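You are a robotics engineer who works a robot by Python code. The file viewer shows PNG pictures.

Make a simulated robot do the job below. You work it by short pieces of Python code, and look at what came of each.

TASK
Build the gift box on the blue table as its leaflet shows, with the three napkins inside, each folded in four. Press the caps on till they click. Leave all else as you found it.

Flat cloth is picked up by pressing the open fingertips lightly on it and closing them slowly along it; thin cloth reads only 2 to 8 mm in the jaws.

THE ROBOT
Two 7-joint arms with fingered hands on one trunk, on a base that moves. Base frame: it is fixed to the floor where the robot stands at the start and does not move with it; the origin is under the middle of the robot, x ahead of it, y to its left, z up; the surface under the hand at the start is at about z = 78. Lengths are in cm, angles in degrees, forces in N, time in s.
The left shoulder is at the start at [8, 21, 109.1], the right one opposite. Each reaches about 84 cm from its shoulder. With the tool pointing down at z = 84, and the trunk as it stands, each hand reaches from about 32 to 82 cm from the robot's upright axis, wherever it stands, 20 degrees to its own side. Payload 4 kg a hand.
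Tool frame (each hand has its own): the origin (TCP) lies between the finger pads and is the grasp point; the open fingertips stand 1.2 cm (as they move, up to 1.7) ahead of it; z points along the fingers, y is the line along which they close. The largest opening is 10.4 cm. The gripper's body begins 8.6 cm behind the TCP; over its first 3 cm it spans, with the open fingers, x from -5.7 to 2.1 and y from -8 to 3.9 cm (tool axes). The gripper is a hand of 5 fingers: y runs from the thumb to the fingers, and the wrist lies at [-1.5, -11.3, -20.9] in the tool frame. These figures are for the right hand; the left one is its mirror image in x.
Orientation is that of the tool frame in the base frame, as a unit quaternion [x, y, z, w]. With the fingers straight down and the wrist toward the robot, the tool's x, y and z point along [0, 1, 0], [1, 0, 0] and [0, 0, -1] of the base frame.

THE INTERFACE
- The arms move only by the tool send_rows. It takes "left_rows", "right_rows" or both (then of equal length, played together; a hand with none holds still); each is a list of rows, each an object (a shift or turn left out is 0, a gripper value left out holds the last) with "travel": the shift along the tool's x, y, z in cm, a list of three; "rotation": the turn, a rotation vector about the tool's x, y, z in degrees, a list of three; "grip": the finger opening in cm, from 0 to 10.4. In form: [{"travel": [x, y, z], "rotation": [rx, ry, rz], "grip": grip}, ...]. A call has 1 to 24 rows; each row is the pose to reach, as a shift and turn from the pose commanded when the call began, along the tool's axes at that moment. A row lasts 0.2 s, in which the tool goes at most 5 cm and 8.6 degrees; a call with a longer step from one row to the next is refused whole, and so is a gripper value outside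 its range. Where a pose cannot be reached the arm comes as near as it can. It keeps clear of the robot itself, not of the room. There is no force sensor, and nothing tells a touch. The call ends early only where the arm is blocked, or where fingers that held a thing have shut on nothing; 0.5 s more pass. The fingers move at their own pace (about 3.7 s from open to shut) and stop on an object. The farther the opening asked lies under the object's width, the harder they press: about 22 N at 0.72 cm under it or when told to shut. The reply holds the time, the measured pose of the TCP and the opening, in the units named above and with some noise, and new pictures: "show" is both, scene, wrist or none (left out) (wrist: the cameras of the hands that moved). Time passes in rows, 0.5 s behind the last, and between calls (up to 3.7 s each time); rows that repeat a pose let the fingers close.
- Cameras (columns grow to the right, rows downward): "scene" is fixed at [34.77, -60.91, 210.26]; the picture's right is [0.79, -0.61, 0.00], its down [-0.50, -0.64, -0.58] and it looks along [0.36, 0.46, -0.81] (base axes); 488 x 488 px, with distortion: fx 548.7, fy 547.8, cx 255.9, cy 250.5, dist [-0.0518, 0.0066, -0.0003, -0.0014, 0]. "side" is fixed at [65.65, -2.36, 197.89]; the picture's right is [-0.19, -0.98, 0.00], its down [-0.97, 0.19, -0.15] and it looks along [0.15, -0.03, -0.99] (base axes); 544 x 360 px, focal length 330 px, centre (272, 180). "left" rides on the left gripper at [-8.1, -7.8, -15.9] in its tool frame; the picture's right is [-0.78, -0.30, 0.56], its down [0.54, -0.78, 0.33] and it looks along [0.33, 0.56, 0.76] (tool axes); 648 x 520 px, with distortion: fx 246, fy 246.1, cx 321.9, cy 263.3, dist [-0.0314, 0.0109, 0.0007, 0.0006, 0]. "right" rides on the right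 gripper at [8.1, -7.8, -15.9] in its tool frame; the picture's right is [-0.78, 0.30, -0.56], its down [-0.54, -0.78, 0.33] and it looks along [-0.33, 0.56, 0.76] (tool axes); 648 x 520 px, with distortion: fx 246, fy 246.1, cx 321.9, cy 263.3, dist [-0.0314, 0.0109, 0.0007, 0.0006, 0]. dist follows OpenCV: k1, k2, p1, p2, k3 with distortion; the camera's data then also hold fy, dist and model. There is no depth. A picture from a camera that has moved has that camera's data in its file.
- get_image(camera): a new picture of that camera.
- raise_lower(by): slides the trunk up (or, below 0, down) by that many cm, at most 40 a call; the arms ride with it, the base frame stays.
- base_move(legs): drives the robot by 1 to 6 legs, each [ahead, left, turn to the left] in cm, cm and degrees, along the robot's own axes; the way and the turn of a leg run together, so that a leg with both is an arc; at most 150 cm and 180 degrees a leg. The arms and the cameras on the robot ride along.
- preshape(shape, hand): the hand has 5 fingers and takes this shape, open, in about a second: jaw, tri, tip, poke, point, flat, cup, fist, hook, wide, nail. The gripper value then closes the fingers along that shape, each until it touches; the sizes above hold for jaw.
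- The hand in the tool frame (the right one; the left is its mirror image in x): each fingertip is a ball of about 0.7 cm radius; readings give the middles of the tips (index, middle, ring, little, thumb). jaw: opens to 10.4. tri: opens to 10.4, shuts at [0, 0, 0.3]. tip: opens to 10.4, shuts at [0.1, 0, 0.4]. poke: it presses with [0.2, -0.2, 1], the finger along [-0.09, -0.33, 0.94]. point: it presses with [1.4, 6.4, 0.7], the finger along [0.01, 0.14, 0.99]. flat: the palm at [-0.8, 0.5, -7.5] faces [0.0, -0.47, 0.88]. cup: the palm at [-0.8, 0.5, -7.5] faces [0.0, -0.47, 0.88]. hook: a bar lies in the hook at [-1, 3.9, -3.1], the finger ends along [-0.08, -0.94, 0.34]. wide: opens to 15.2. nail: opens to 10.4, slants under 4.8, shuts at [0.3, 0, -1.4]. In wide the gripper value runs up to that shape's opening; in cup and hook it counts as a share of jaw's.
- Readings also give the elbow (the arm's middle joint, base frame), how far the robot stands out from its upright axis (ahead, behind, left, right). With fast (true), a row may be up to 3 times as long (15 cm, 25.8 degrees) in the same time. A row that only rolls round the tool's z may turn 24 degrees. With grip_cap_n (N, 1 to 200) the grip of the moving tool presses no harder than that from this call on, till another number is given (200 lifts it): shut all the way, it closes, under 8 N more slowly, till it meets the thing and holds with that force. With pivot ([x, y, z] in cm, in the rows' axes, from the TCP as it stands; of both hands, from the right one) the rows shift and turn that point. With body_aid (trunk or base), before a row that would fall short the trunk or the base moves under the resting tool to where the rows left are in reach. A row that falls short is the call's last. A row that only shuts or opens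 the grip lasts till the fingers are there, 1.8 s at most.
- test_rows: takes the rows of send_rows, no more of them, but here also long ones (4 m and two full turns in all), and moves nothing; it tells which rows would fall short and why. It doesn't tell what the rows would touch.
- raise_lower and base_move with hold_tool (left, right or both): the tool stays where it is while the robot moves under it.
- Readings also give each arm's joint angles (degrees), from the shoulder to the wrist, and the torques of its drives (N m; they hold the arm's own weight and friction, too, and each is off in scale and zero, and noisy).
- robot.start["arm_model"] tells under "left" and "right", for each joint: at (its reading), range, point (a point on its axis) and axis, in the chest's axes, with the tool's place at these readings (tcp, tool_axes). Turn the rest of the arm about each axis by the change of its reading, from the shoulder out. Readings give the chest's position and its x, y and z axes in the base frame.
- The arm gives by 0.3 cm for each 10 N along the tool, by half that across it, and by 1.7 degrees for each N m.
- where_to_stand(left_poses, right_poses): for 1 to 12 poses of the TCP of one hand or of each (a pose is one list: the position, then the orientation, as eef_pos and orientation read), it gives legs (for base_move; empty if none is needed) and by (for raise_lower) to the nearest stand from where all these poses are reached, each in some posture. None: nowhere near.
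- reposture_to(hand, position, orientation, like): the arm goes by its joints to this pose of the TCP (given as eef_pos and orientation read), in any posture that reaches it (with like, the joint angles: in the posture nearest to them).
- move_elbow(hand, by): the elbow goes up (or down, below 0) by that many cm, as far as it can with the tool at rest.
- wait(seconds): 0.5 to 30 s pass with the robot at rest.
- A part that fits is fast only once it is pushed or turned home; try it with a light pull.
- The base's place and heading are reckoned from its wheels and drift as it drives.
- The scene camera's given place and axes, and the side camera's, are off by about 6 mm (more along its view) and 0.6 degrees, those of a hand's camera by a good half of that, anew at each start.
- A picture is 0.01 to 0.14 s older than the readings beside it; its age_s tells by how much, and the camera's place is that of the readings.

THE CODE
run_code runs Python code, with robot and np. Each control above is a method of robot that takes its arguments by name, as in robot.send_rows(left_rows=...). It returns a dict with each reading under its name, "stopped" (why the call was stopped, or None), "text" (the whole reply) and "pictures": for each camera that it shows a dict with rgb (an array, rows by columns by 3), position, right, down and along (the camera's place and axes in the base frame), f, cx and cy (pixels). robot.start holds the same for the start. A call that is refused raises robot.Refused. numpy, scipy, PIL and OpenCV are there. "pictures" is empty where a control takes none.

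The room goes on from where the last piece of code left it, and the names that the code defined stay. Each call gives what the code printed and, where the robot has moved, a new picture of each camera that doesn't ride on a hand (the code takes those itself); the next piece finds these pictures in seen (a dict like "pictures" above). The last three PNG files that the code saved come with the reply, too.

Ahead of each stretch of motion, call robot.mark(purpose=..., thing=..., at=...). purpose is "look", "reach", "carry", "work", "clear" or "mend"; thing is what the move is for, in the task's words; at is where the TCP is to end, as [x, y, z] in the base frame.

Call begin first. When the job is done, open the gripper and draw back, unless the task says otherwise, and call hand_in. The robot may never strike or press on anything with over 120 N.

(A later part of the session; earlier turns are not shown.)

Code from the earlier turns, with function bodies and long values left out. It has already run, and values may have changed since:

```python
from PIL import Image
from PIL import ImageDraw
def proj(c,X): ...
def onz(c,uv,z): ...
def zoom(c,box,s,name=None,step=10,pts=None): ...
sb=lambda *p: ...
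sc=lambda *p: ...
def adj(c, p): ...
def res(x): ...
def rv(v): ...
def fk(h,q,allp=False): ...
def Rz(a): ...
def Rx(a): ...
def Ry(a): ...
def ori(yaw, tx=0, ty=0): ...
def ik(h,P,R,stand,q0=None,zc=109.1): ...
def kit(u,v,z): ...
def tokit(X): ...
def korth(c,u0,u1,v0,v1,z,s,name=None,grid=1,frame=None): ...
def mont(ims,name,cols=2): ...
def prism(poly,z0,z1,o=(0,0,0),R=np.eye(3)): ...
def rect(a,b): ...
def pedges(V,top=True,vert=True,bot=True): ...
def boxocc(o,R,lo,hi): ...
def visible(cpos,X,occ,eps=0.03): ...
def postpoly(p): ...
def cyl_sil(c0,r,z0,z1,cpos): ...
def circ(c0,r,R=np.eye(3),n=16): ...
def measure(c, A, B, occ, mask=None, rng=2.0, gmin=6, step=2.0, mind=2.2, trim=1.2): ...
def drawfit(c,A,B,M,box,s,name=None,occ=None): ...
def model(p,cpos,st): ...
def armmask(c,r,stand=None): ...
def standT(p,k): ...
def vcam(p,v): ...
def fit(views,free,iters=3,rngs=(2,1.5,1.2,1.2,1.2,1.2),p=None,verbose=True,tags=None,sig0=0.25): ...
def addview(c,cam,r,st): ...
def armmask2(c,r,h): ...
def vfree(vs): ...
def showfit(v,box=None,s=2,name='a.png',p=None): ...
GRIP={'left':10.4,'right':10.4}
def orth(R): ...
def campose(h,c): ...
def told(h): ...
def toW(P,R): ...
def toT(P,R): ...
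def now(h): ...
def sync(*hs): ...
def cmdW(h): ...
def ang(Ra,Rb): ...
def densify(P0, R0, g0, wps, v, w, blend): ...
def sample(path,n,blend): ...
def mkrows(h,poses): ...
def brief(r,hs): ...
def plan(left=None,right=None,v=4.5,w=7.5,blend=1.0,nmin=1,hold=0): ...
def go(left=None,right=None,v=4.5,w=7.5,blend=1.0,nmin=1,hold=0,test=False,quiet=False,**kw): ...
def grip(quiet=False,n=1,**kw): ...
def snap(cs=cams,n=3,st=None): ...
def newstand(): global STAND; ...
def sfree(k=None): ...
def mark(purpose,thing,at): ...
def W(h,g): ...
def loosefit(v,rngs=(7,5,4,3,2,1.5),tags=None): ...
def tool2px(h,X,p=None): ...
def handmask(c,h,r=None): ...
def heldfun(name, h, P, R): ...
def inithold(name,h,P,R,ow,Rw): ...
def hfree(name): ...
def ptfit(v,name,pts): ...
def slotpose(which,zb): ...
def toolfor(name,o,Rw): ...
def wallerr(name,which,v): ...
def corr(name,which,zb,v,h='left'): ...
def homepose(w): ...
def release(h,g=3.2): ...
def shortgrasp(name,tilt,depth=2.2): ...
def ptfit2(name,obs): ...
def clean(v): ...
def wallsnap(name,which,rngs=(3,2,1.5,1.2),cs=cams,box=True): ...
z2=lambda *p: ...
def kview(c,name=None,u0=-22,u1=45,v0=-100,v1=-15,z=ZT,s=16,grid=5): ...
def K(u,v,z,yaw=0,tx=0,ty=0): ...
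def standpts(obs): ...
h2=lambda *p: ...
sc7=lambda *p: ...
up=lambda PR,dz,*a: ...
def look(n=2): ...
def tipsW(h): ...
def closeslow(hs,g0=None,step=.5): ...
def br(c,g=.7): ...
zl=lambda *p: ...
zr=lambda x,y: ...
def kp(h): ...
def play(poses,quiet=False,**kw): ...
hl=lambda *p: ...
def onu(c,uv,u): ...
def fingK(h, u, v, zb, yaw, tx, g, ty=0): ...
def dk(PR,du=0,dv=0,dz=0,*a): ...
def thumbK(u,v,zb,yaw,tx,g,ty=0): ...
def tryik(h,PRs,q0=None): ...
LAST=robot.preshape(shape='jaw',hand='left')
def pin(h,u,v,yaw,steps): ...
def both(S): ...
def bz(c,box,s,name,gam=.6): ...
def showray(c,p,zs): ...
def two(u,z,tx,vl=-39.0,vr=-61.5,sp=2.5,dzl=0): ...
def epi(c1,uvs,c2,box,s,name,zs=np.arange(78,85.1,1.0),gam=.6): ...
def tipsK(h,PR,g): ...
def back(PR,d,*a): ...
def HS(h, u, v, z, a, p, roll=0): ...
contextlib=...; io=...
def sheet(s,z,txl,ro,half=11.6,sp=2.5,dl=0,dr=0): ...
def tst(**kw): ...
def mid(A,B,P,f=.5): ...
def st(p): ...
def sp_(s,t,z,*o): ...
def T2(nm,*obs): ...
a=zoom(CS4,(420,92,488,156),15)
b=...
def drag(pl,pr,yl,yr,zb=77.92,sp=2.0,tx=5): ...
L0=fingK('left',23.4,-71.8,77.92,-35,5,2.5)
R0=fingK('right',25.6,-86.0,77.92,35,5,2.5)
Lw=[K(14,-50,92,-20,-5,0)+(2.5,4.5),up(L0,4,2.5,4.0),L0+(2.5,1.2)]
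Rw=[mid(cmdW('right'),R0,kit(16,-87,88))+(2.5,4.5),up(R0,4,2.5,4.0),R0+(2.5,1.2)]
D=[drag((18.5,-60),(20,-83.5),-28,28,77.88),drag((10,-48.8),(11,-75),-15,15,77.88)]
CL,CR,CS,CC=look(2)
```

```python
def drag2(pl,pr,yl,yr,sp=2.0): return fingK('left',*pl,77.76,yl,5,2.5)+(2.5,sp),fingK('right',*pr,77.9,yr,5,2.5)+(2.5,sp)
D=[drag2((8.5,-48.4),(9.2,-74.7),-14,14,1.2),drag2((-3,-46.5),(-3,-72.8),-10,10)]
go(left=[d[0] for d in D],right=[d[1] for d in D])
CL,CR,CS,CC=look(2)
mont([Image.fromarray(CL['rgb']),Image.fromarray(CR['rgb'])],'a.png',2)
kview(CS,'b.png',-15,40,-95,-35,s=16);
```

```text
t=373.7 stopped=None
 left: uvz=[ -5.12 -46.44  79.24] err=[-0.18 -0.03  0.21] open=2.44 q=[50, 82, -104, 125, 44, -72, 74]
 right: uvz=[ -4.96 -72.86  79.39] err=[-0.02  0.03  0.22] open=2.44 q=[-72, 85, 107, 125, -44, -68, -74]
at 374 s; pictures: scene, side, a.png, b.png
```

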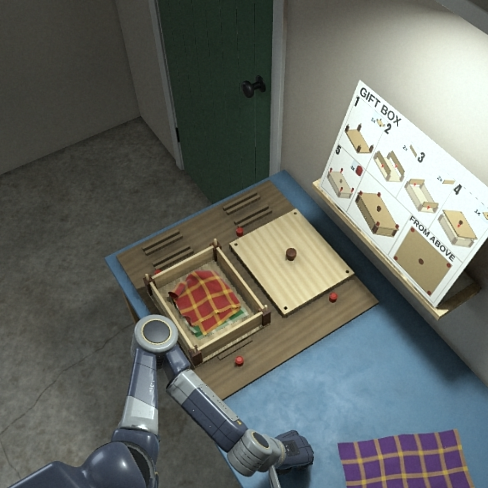

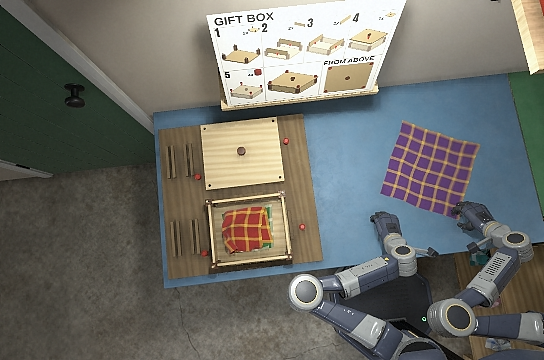

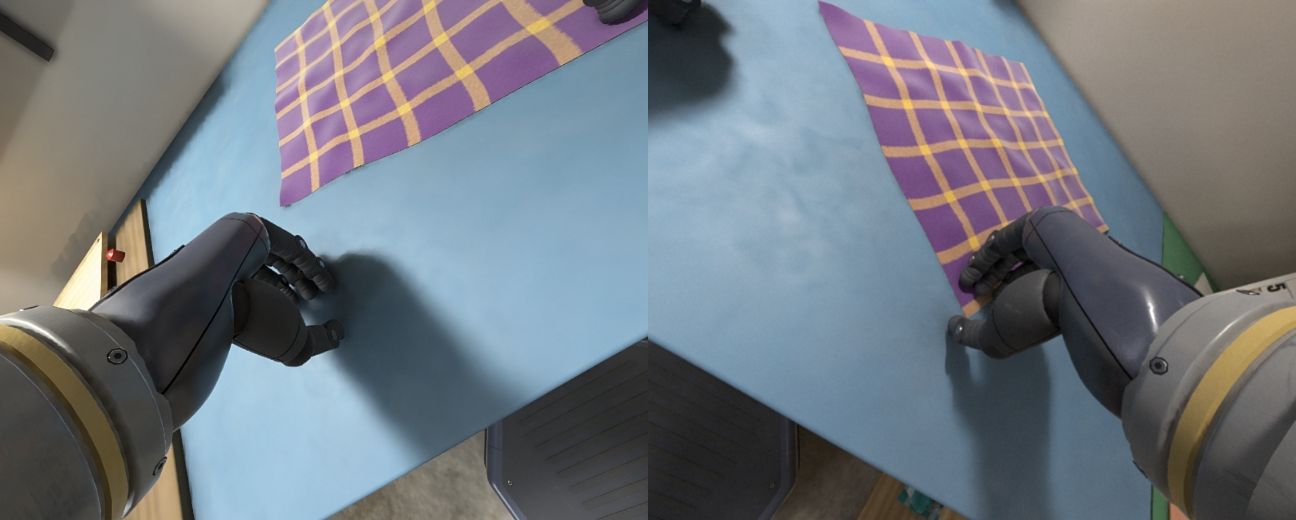

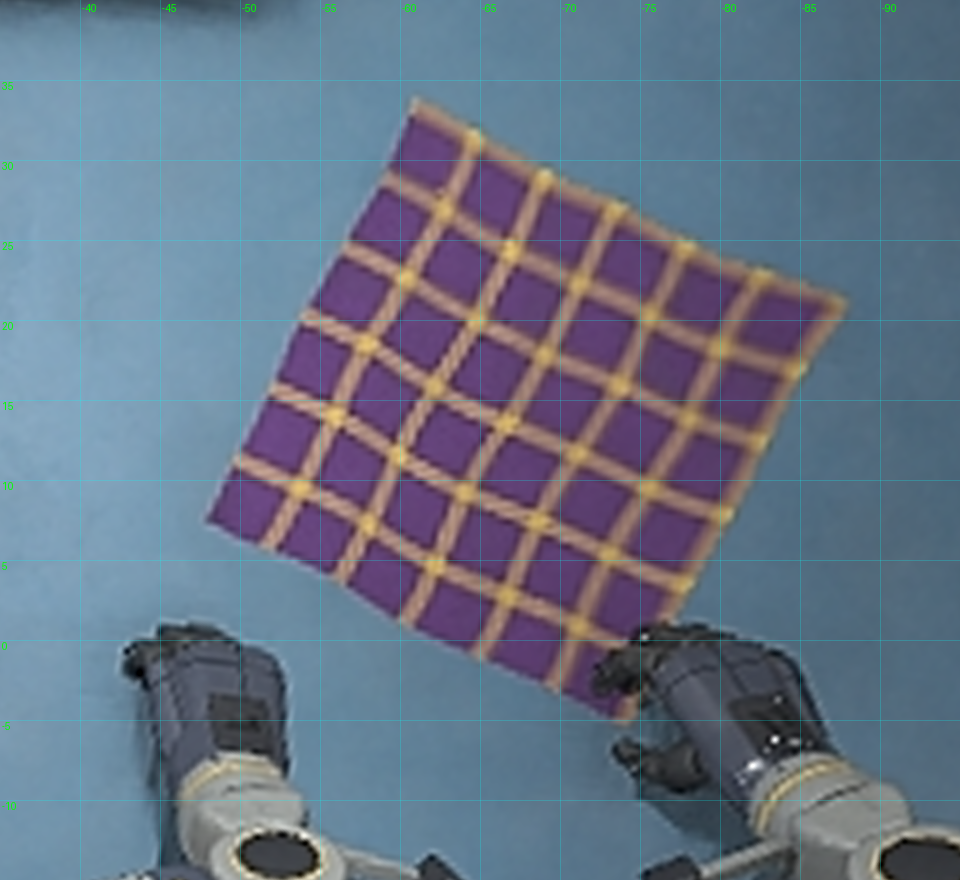

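```python
AZ=-25.8; dS=np.array([np.cos(np.radians(AZ)),np.sin(np.radians(AZ))]); eS=np.array([-dS[1],dS[0]]); OS=np.array([14.3,-67.75])
# rows of the weave, from the stripe that lies 15.5 cm from the far edge
Ls=np.array([18.6,-57.9]); Rs=np.array([9.5,-75.4])
print([(np.round((p-OS)@dS,2),np.round((p-OS)@eS,2)) for p in (Ls,Rs,np.array([13.6,-66.7]))])
def both(s,zl,zr,txl,txr,g,sp=None,half=11.3,t0=0):
    a=OS+dS*s+eS*(t0+half); b=OS+dS*s+eS*(t0-half)
    ex=(g,) if sp is None else (g,sp)
    return K(a[0],a[1],zl,AZ,txl,-2)+ex,K(b[0],b[1],zr,AZ,txr,3)+ex
S0=-1.1
A=both(S0,78.7,78.8,-1.2,-0.7,6.1,1.0); print(tipsK('left',A[0],6.1),tipsK('right',A[1],6.1))
Lw=[up(cmdW('left'),3,2.8,2.5),up(A[0],3.5,6.1,4.0),A[0]]; Rw=[up(cmdW('right'),3,2.8,2.5),up(A[1],3.5,6.1,4.0),A[1]]
s=io.StringIO()
with contextlib.redirect_stdout(s): go(left=Lw,right=Rw,test=True)
print(s.getvalue()[:300])
if 'every row' in s.getvalue():
    mark('reach','purple napkin, middle line',A[0][0])
    go(left=Lw,right=Rw)
    for h in ('left','right'): print(LAST[h+'_fingertips']); print(np.round([tokit(t) for t in tipsW(h)],2)[[0,1,4]])
    CL,CR,CS,CC=look(2)
    mont([zoom(CL,(230,130,560,460),2.8),zoom(CR,(90,130,420,460),2.8)],'a.png',2)
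```

```text
[(np.float64(-0.42), np.float64(10.74)), (np.float64(-0.99), np.float64(-8.98)), (np.float64(-1.09), np.float64(0.64))]
[[ 21.4 -59.3  78.5]
 [ 22.1 -57.8  78.3]
 [ 22.9 -56.3  78.7]
 [ 23.5 -54.9  80.1]
 [ 14.8 -55.4  78.3]] [[ 12.1 -78.5  78.5]
 [ 11.3 -80.1  78.4]
 [ 10.7 -81.6  78.7]
 [ 10.  -83.   80.1]
 [  4.9 -75.8  78.5]]
12 rows; every row is in reach
left fingertips at the last pose, as now bent (base frame): [[83.5, -56.1, 78.5], [84.6, -54.7, 78.4], [85.5, -53.2, 78.8], [86.5, -52.0, 79.9], [80.6, -53.6, 78.5]]
right fingertips at the last pose, as now bent (base frame): [[72.8, -74.5, 78.5], [71.9, -75.9, 78.4],
t=376.5 stopped=None
 left: uvz=[ 18.01 -57.18  79.07] err=[-0.21 -0.08  0.37] open=6.07 q=[19, 80, -93, 68, 65, -48, 32]
 right: uvz=[  8.27 -77.37  79.16] err=[-0.13  0.08  0.36] open=6.1 q=[-59, 86, 105, 101, -63, -42, -28]
[[-0.59, 3.7, 0.41], [1.07, 3.77, 0.44], [2.79, 3.83, 0.04], [4.33, 4.0, -1.24], [-0.04, -3.92, 0.31]]
[[ 21.09 -59.33  78.75]
 [ 21.87 -57.86  78.66]
 [ 14.46 -55.54  78.7 ]]
[[0.64, 3.74, 0.43], [-1.06, 3.73, 0.43], [-2.72, 3.82, 0.15], [-4.24, 3.87, -1.2], [-0.07, -3.78, 0.34]]
[[ 11.93 -78.39  78.81]
 [ 11.18 -79.92  78.73]
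 [  4.84 -75.78  78.76]]
at 376 s; pictures: scene, side, a.png
```

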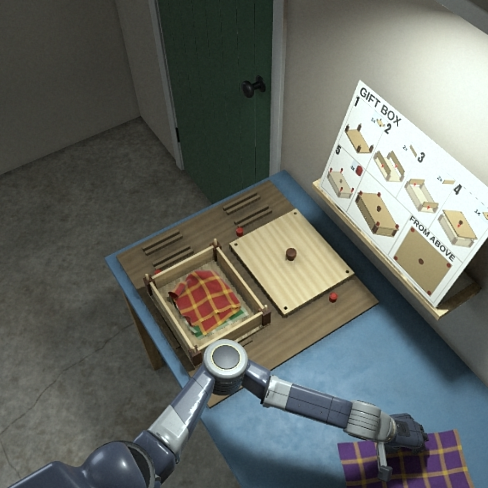

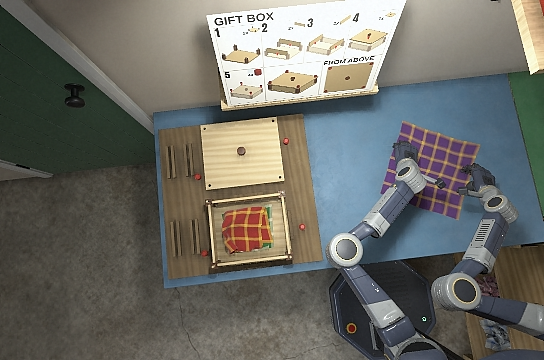

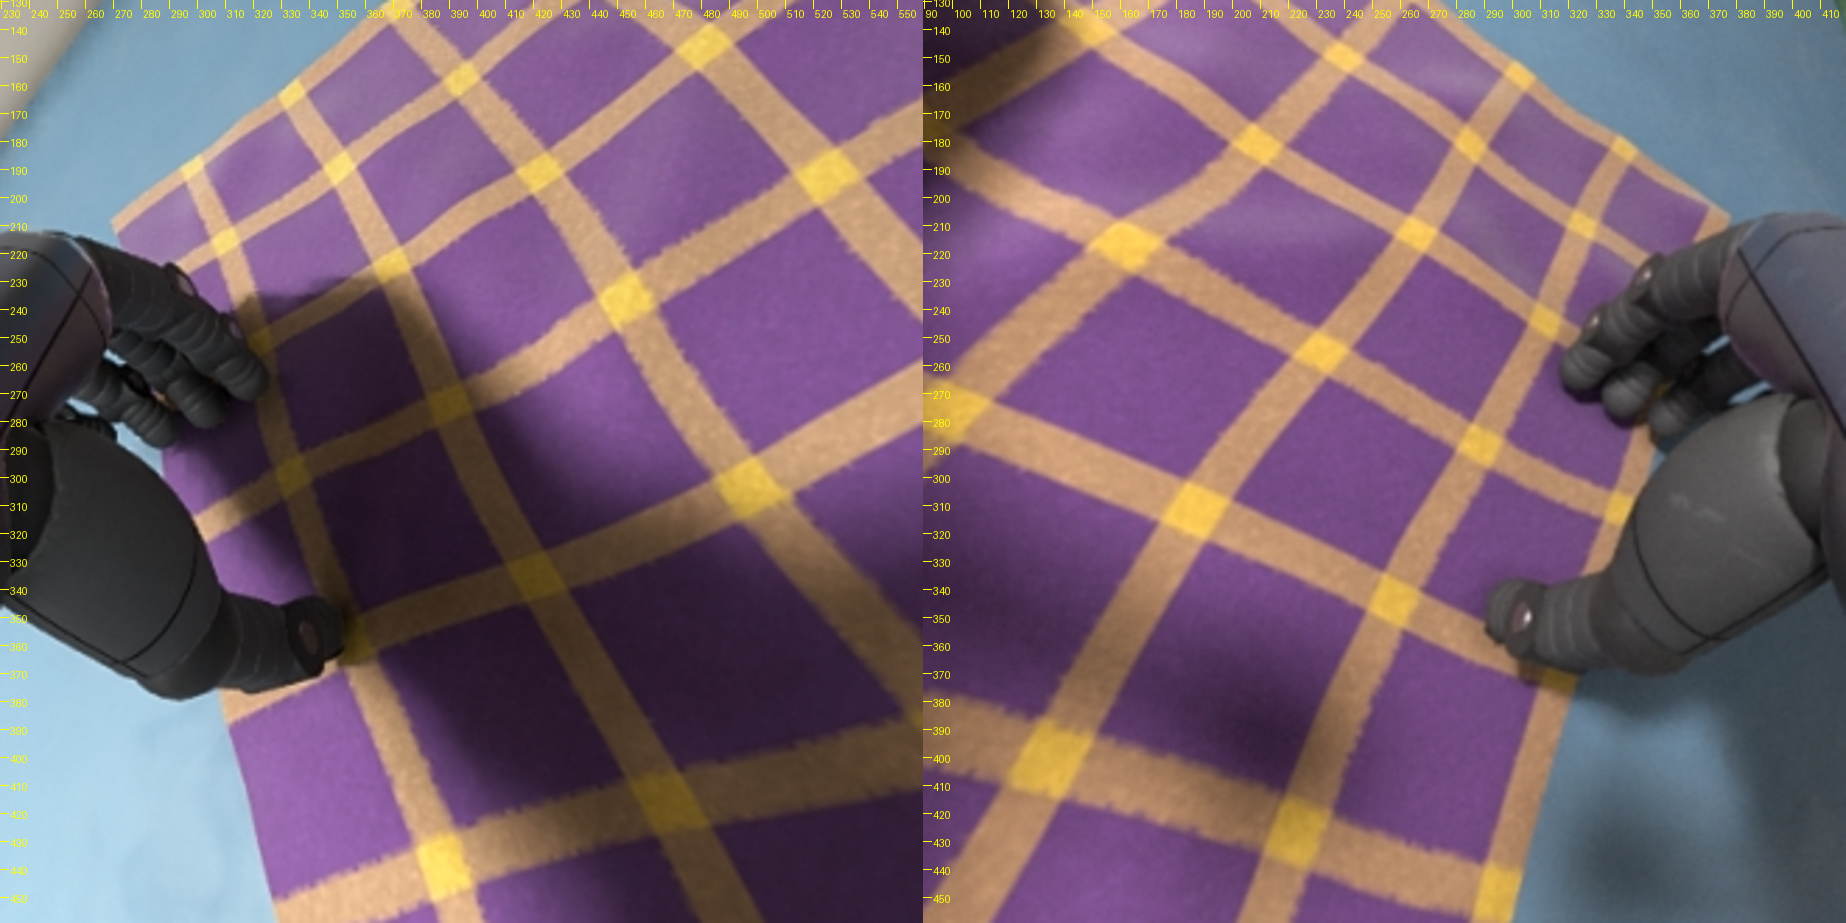

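```python
def playboth(steps,**k):
    rows=[both(*s_,**k) for s_ in steps]
    return play({'left':[toT(*r[0][:2])+(r[0][2],) for r in rows],'right':[toT(*r[1][:2])+(r[1][2],) for r in rows]})
mark('work','purple napkin, first fold',A[0][0])
playboth([(S0,78.7,78.8,-1.2,-0.7,5.4),(S0,78.7,78.8,-1.4,-0.9,4.8)])
for h in ('left','right'): print(LAST[h+'_fingertips']); print(np.round([tokit(t) for t in tipsW(h)],2)[[0,1,4]])
CL,CR,CS,CC=look(2)
mont([zoom(CL,(230,130,560,460),2.8),zoom(CR,(90,130,420,460),2.8)],'a.png',2)
```

```text
!! stopped in row 2 (right hand): the held thing left the tool; the commanded pose is now the measured one
t=378.1 stopped=stopped in row 2 (right hand): the held thing left the tool; the commanded pose is now the measured one
 left: uvz=[ 18.22 -57.3   79.03] err=[0. 0. 0.] open=2.7 q=[20, 80, -93, 68, 64, -48, 32]
 right: uvz=[  8.43 -77.45  79.23] err=[0. 0. 0.] open=5.14 q=[-59, 86, 104, 102, -63, -42, -27]
[[-0.66, 1.82, 0.3], [1.12, 2.06, 0.43], [2.7, 1.59, -0.07], [4.18, 1.79, -1.24], [0.04, -1.72, 0.18]]
[[ 19.58 -58.7   78.81]
 [ 20.57 -57.21  78.61]
 [ 16.69 -56.52  78.8 ]]
[[0.58, 3.06, 0.48], [-1.14, 3.4, 0.49], [-2.72, 3.21, 0.12], [-4.3, 3.43, -1.24], [0.0, -3.46, 0.29]]
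[[ 11.45 -78.24  78.83]
 [ 11.01 -79.94  78.75]
 [  5.32 -75.94  78.88]]
at 378 s; pictures: scene, side, a.png
```

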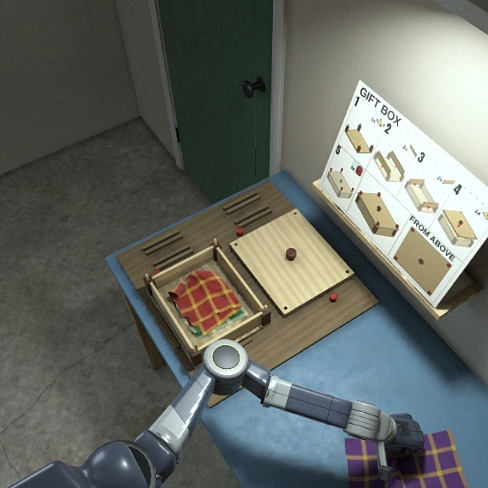

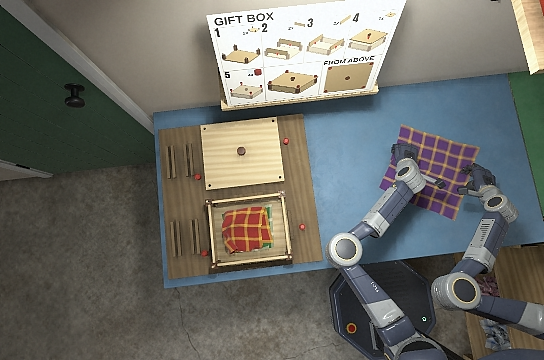

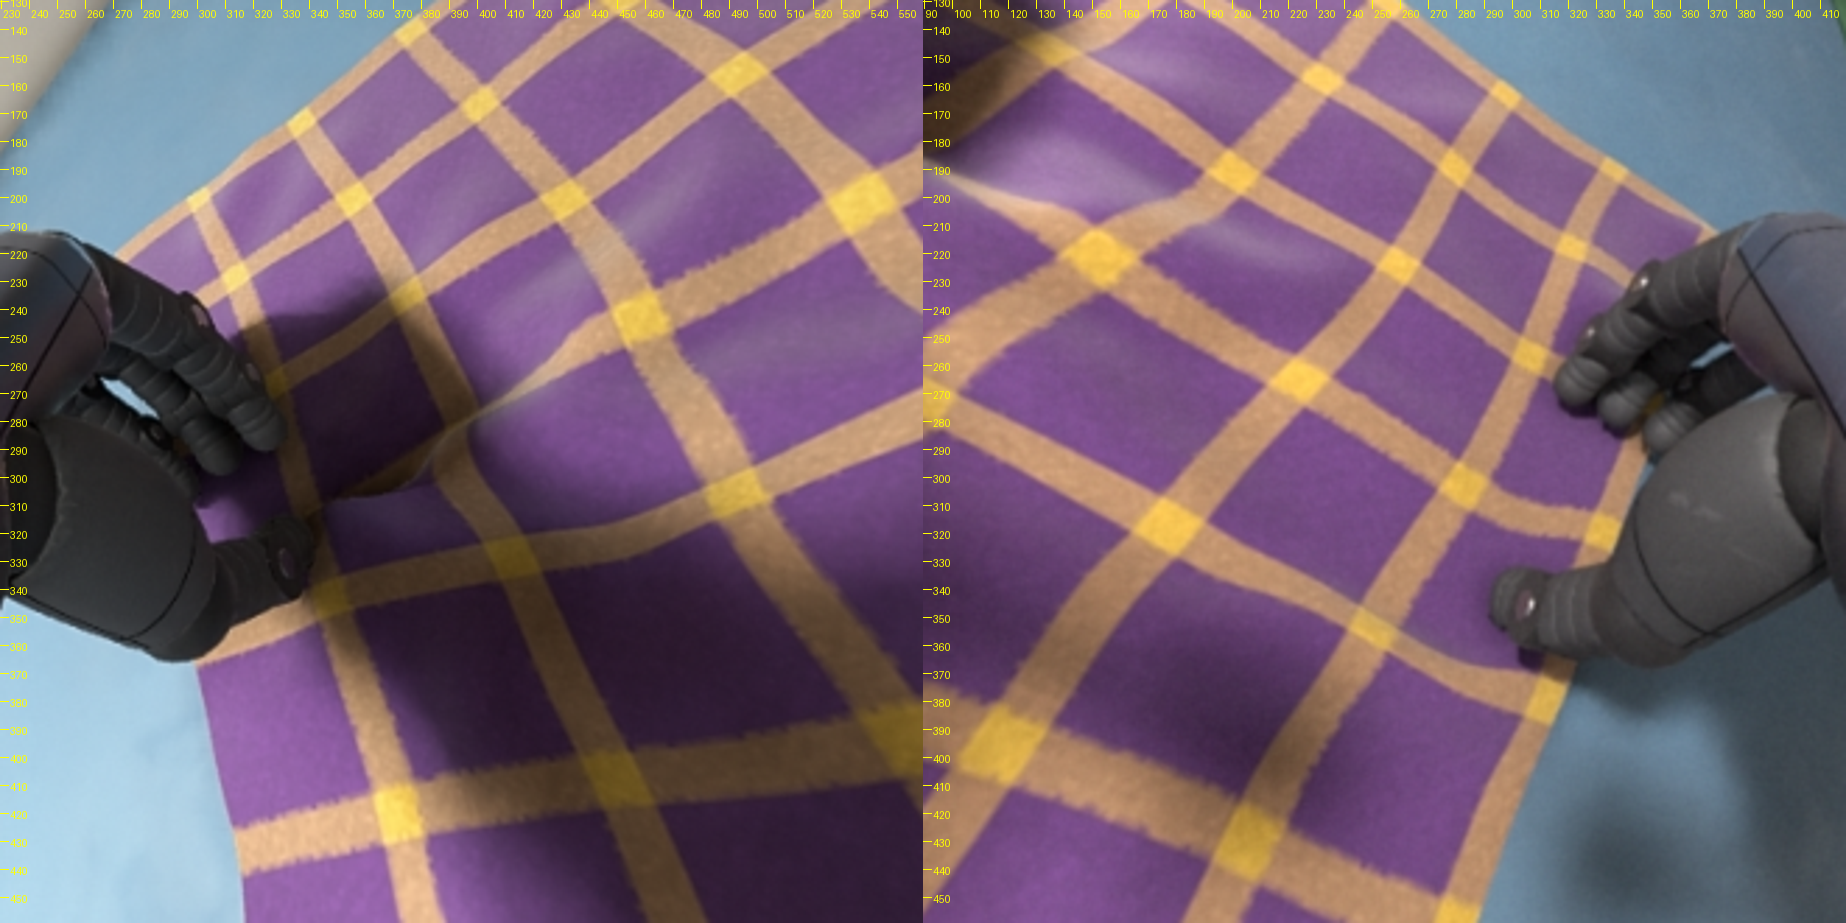

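```python
print(GRIP); bz(CL,(270,220,480,400),6,'a.png',.45); bz(CR,(0,100,360,420),3.5,'b.png',.6)
```

```text
{'left': 4.8, 'right': 4.8}
at 378 s; pictures: a.png, b.png
```

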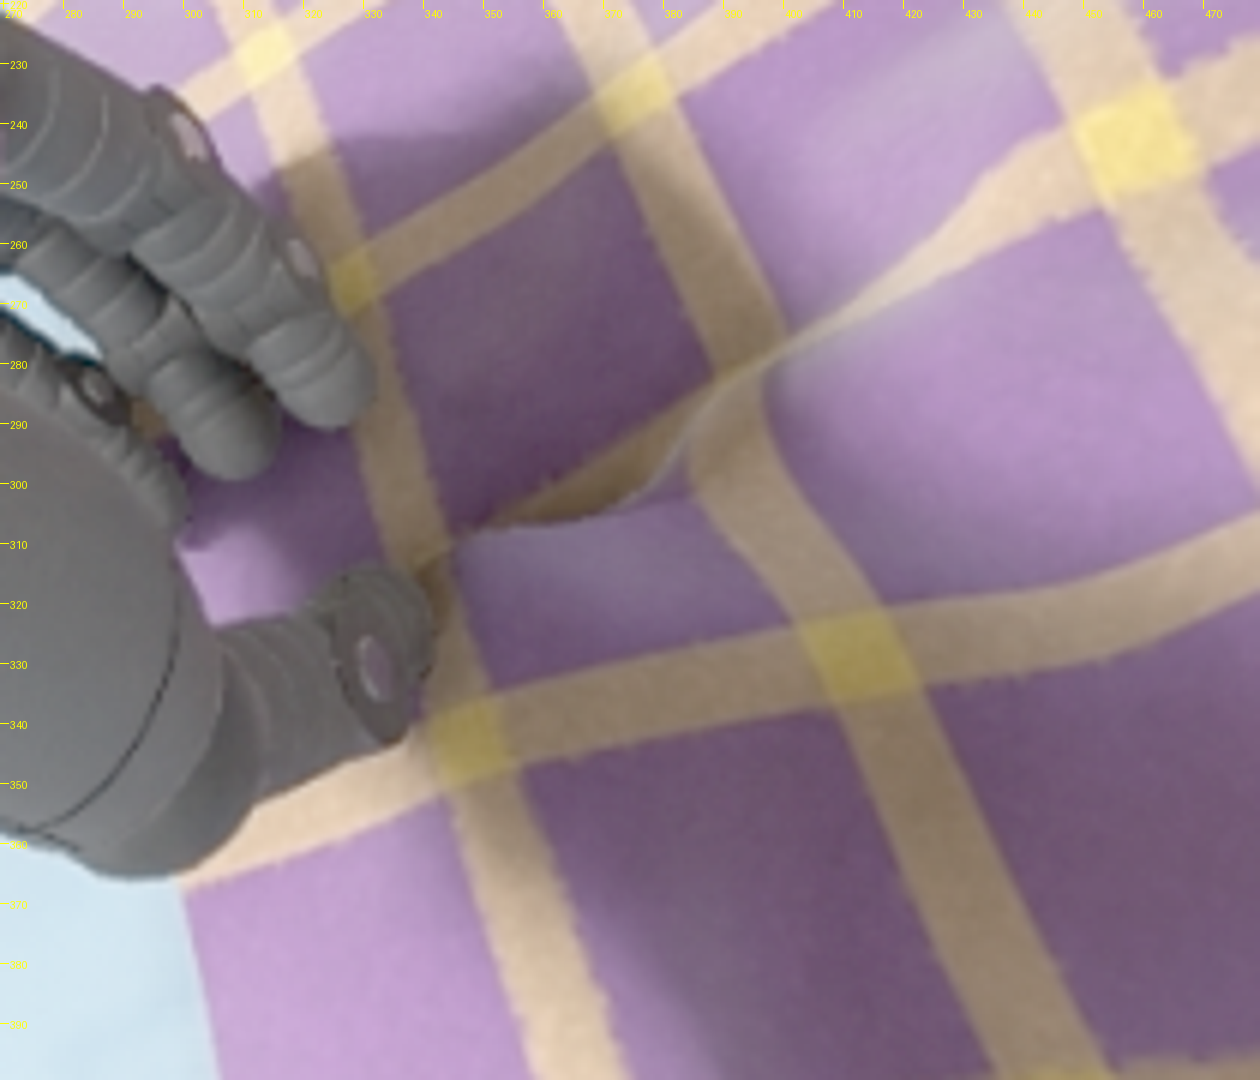

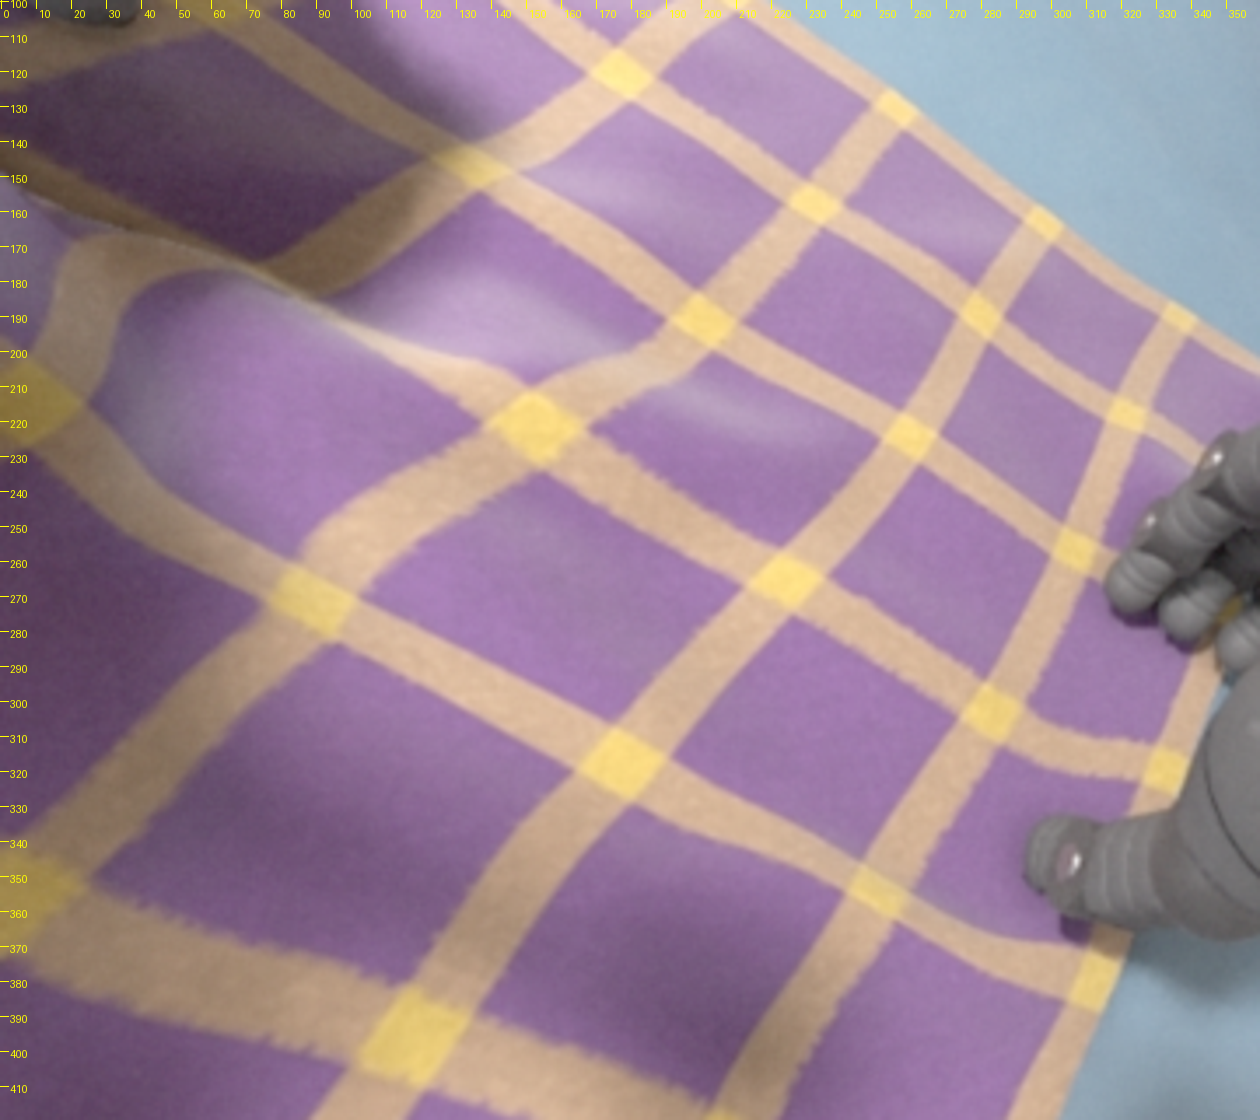

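```python
mark('mend','purple napkin, flat pleat',A[0][0])
playboth([(S0,78.8,79.5,-1.3,-0.8,3.6)][:0]+[(S0,78.8,79.5,-1.3,-0.8,5.0),(S0,78.8,79.6,-1.3,-0.8,5.8),(S0,78.8,79.6,-1.3,-0.8,6.5),(S0,79.5,79.6,-1.2,-0.8,6.5),(S0,79.5,79.6,-1.1,-0.8,7.7)])
for h in ('left','right'): print(LAST[h+'_fingertips']); print(np.round([tokit(t) for t in tipsW(h)],2)[[0,1,4]])
CL,CR,CS,CC=look(2)
mont([zoom(CL,(230,130,560,460),2.8),zoom(CR,(90,130,420,460),2.8)],'a.png',2)
def sview(c,name,s0=-18,s1=18,t0=-18,t1=18,z=78.2,sc=26):
    ss=np.arange(s1,s0,-1/sc); tt=np.arange(t1,t0,-1/sc); S,T_=np.meshgrid(ss,tt,indexing='ij')
    U=OS[0]+S*dS[0]+T_*eS[0]; V=OS[1]+S*dS[1]+T_*eS[1]
    o=kit(0,0,z); X=o+U[...,None]*(kit(1,0,z)-o)+V[...,None]*(kit(0,1,z)-o)
    p=np.array(proj(c,X.reshape(-1,3))).reshape(S.shape+(-1,))[...,:2].astype(np.float32)
    import cv2
    I=Image.fromarray(cv2.remap(c['rgb'],p[...,0],p[...,1],cv2.INTER_CUBIC)); D=ImageDraw.Draw(I,'RGBA')
    for s_ in range(int(np.ceil(s0/2)*2),int(s1),2): y=(s1-s_)*sc; D.line([(0,y),(I.width,y)],fill=(0,255,255,60)); D.text((2,y),str(s_),fill=(0,255,0))
    for t_ in range(int(np.ceil(t0/2)*2),int(t1),2): x=(t1-t_)*sc; D.line([(x,0),(x,I.height)],fill=(0,255,255,60)); D.text((x,2),str(t_),fill=(0,255,0))
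    if name: I.save(name)
    return I
mont([sview(CL,None),sview(CR,None)],'b.png',2)
```

```text
t=381.2 stopped=None
 left: uvz=[ 18.12 -57.05  79.32] err=[-0.11  0.05 -0.18] open=7.55 q=[20, 80, -93, 68, 65, -49, 31]
 right: uvz=[  8.31 -77.38  79.44] err=[-0.08  0.07 -0.16] open=7.66 q=[-59, 86, 104, 102, -63, -43, -28]
[[-0.6, 4.44, 0.34], [1.07, 4.51, 0.36], [2.77, 4.46, 0.06], [4.17, 4.37, -1.26], [-0.03, -4.64, 0.27]]
[[ 21.86 -59.53  79.08]
 [ 22.65 -58.06  79.  ]
 [ 13.93 -55.06  78.97]]
[[0.57, 4.42, 0.42], [-1.07, 4.53, 0.37], [-2.65, 4.57, 0.06], [-4.34, 4.83, -1.43], [0.07, -4.57, 0.29]]
[[ 12.56 -78.76  79.09]
 [ 11.95 -80.29  79.05]
 [  4.24 -75.32  79.1 ]]
at 381 s; pictures: scene, side, a.png, b.png
```

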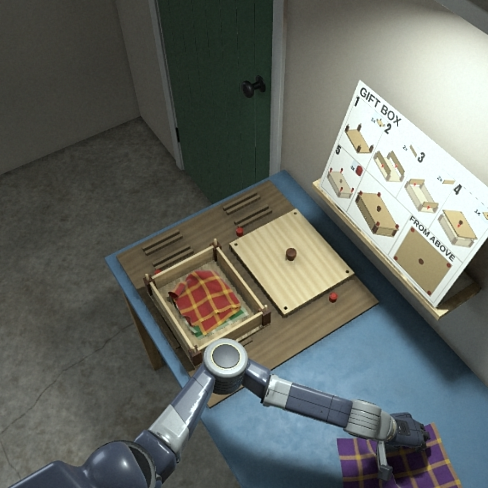

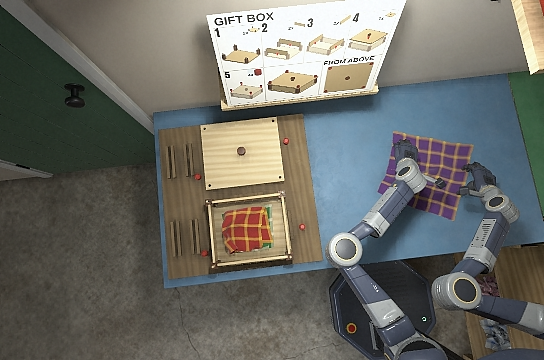

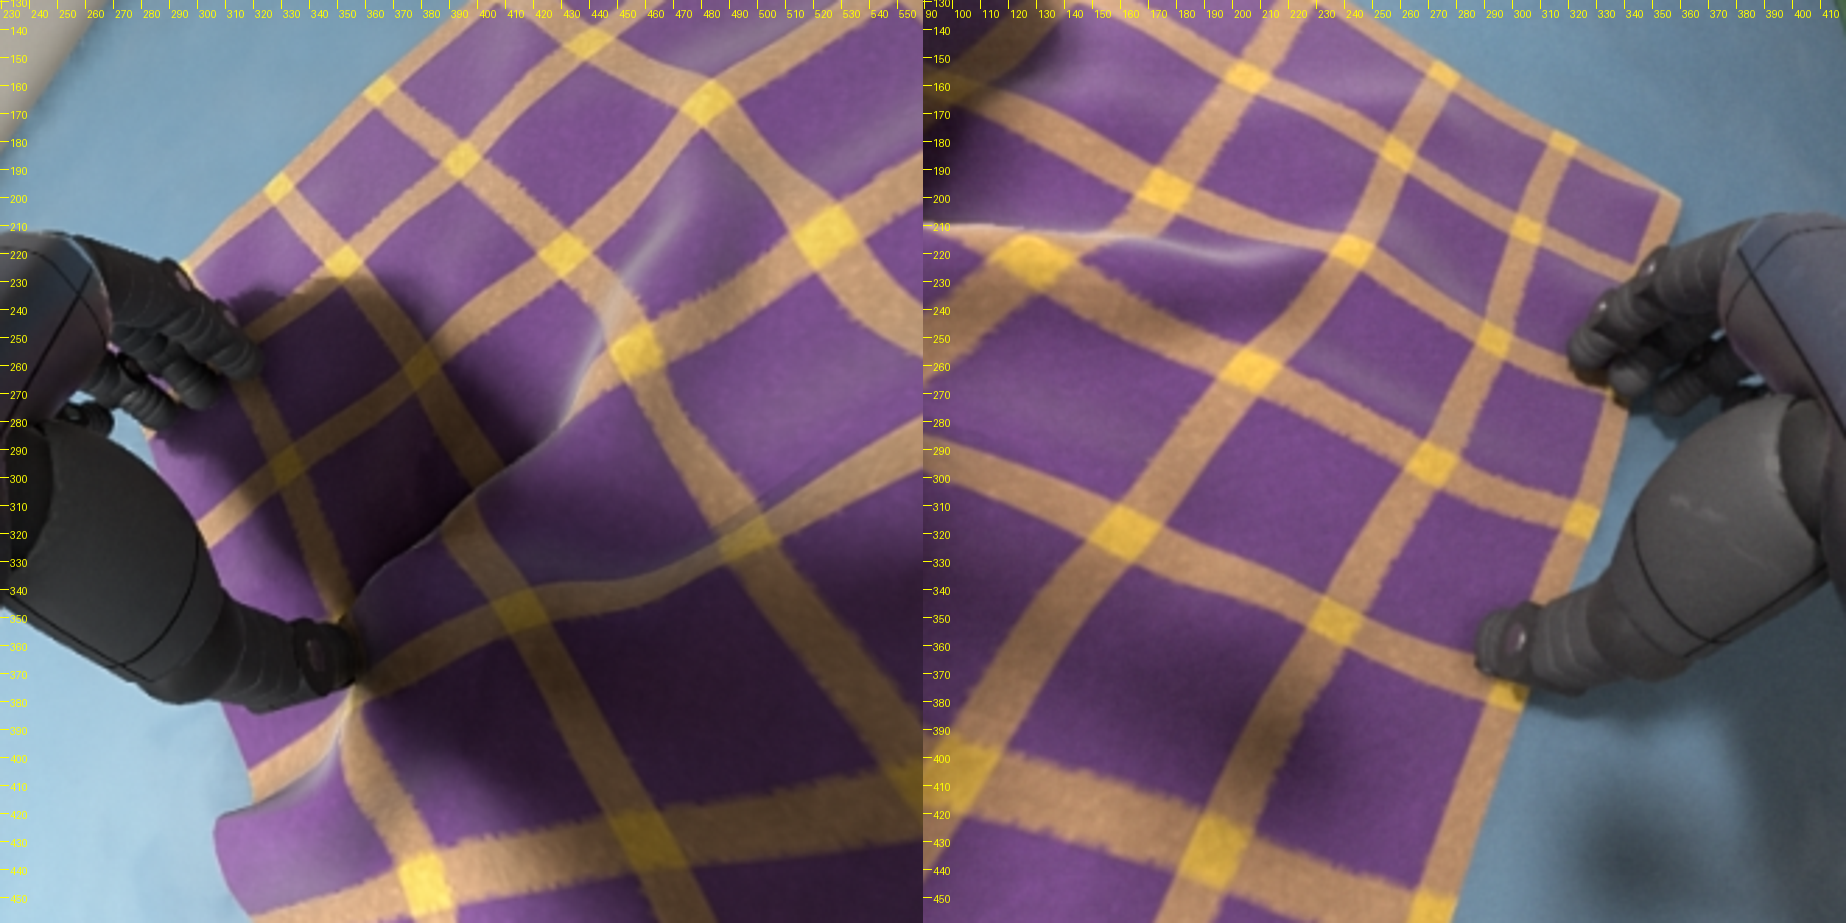

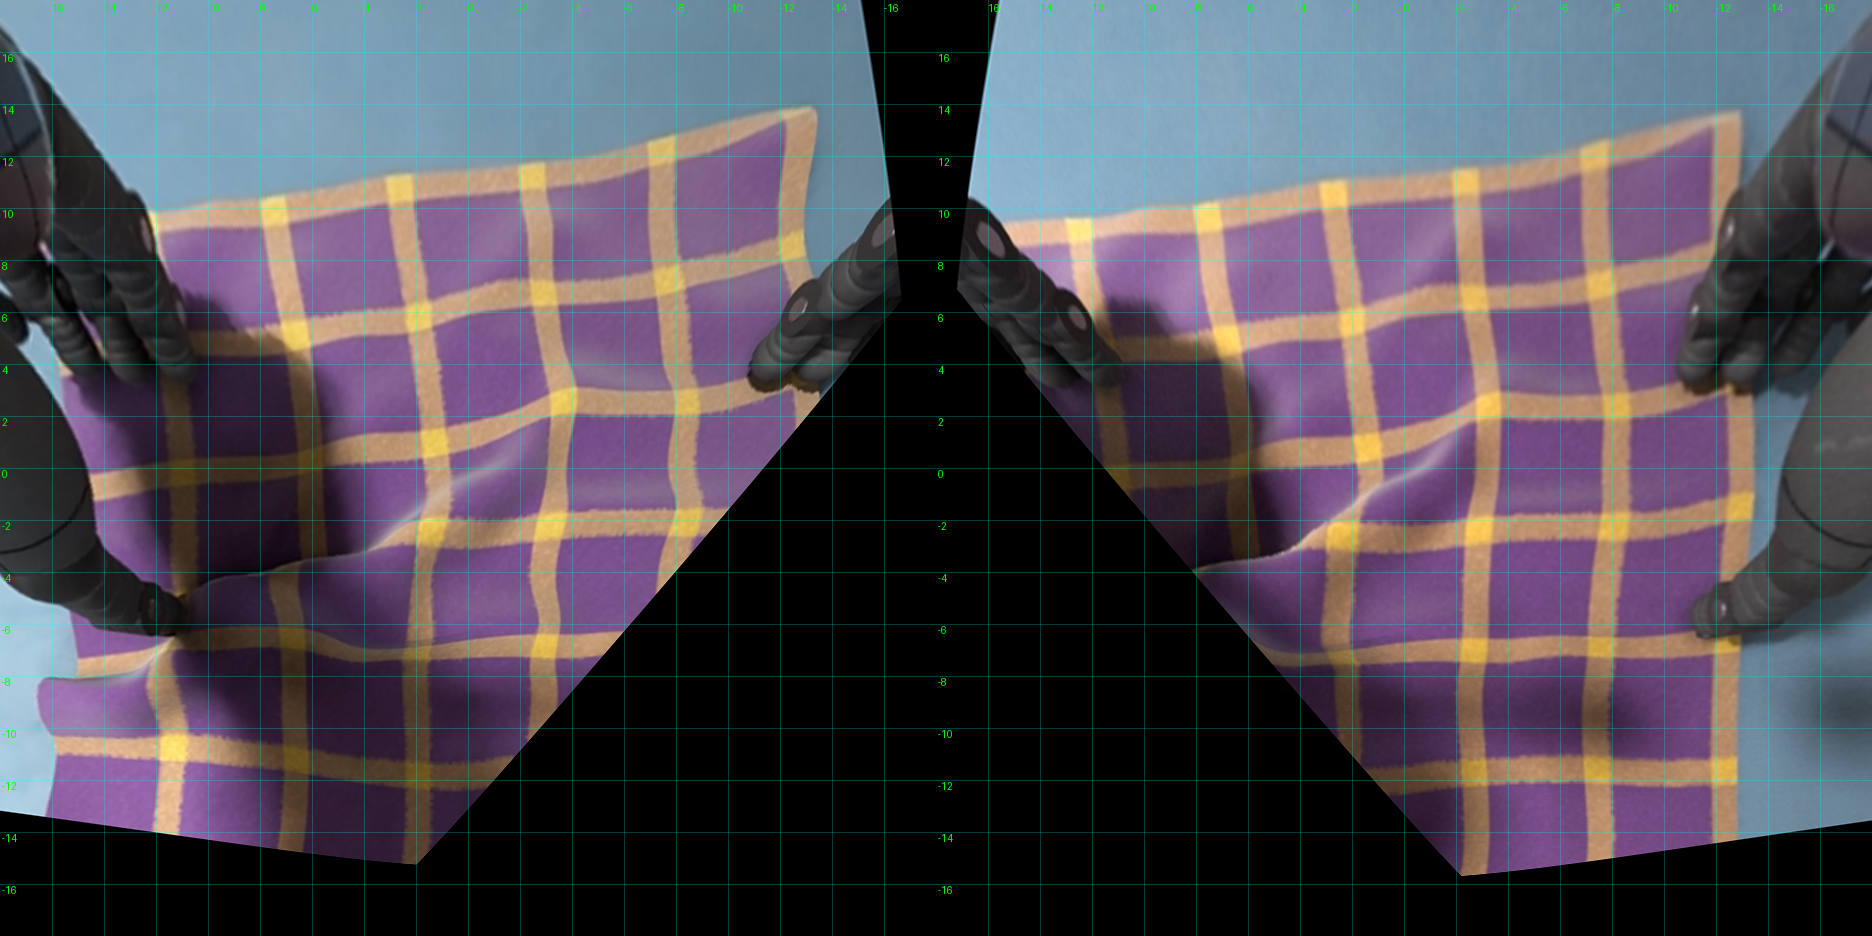

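```python
def SP(s,t): return tuple(OS+dS*s+eS*t)
mark('mend','purple napkin, flat pleat',kit(*SP(9,11),79))
f0=fingK('left',*SP(4.3,12.0),77.75,AZ,6,6.0); f1=fingK('left',*SP(11.6,10.6),77.75,AZ,6,6.0)
Lw=[up(f0,0.9,6.0,1.5),f0+(6.0,1.0),f1+(6.0,1.5)]
go(left=Lw,right=[up(cmdW('right'),0.8,7.7,1.0)]*3,blend=0)
CL,CR,CS,CC=look(2)
mont([sview(CL,None,-20,20,-18,20,sc=24),sview(CR,None,-20,20,-18,20,sc=24)],'a.png',2); sview(CS,'b.png',-20,20,-18,20,sc=20);
```

```text
t=383.4 stopped=None
 left: uvz=[ 25.99 -61.95  79.41] err=[ 0.04 -0.06  0.17] open=6.25 q=[-10, 82, -83, 18, 80, -54, 2]
 right: uvz=[  8.27 -77.35  80.27] err=[-0.13  0.09 -0.13] open=7.66 q=[-60, 87, 103, 102, -65, -44, -27]
at 383 s; pictures: scene, side, a.png, b.png
```

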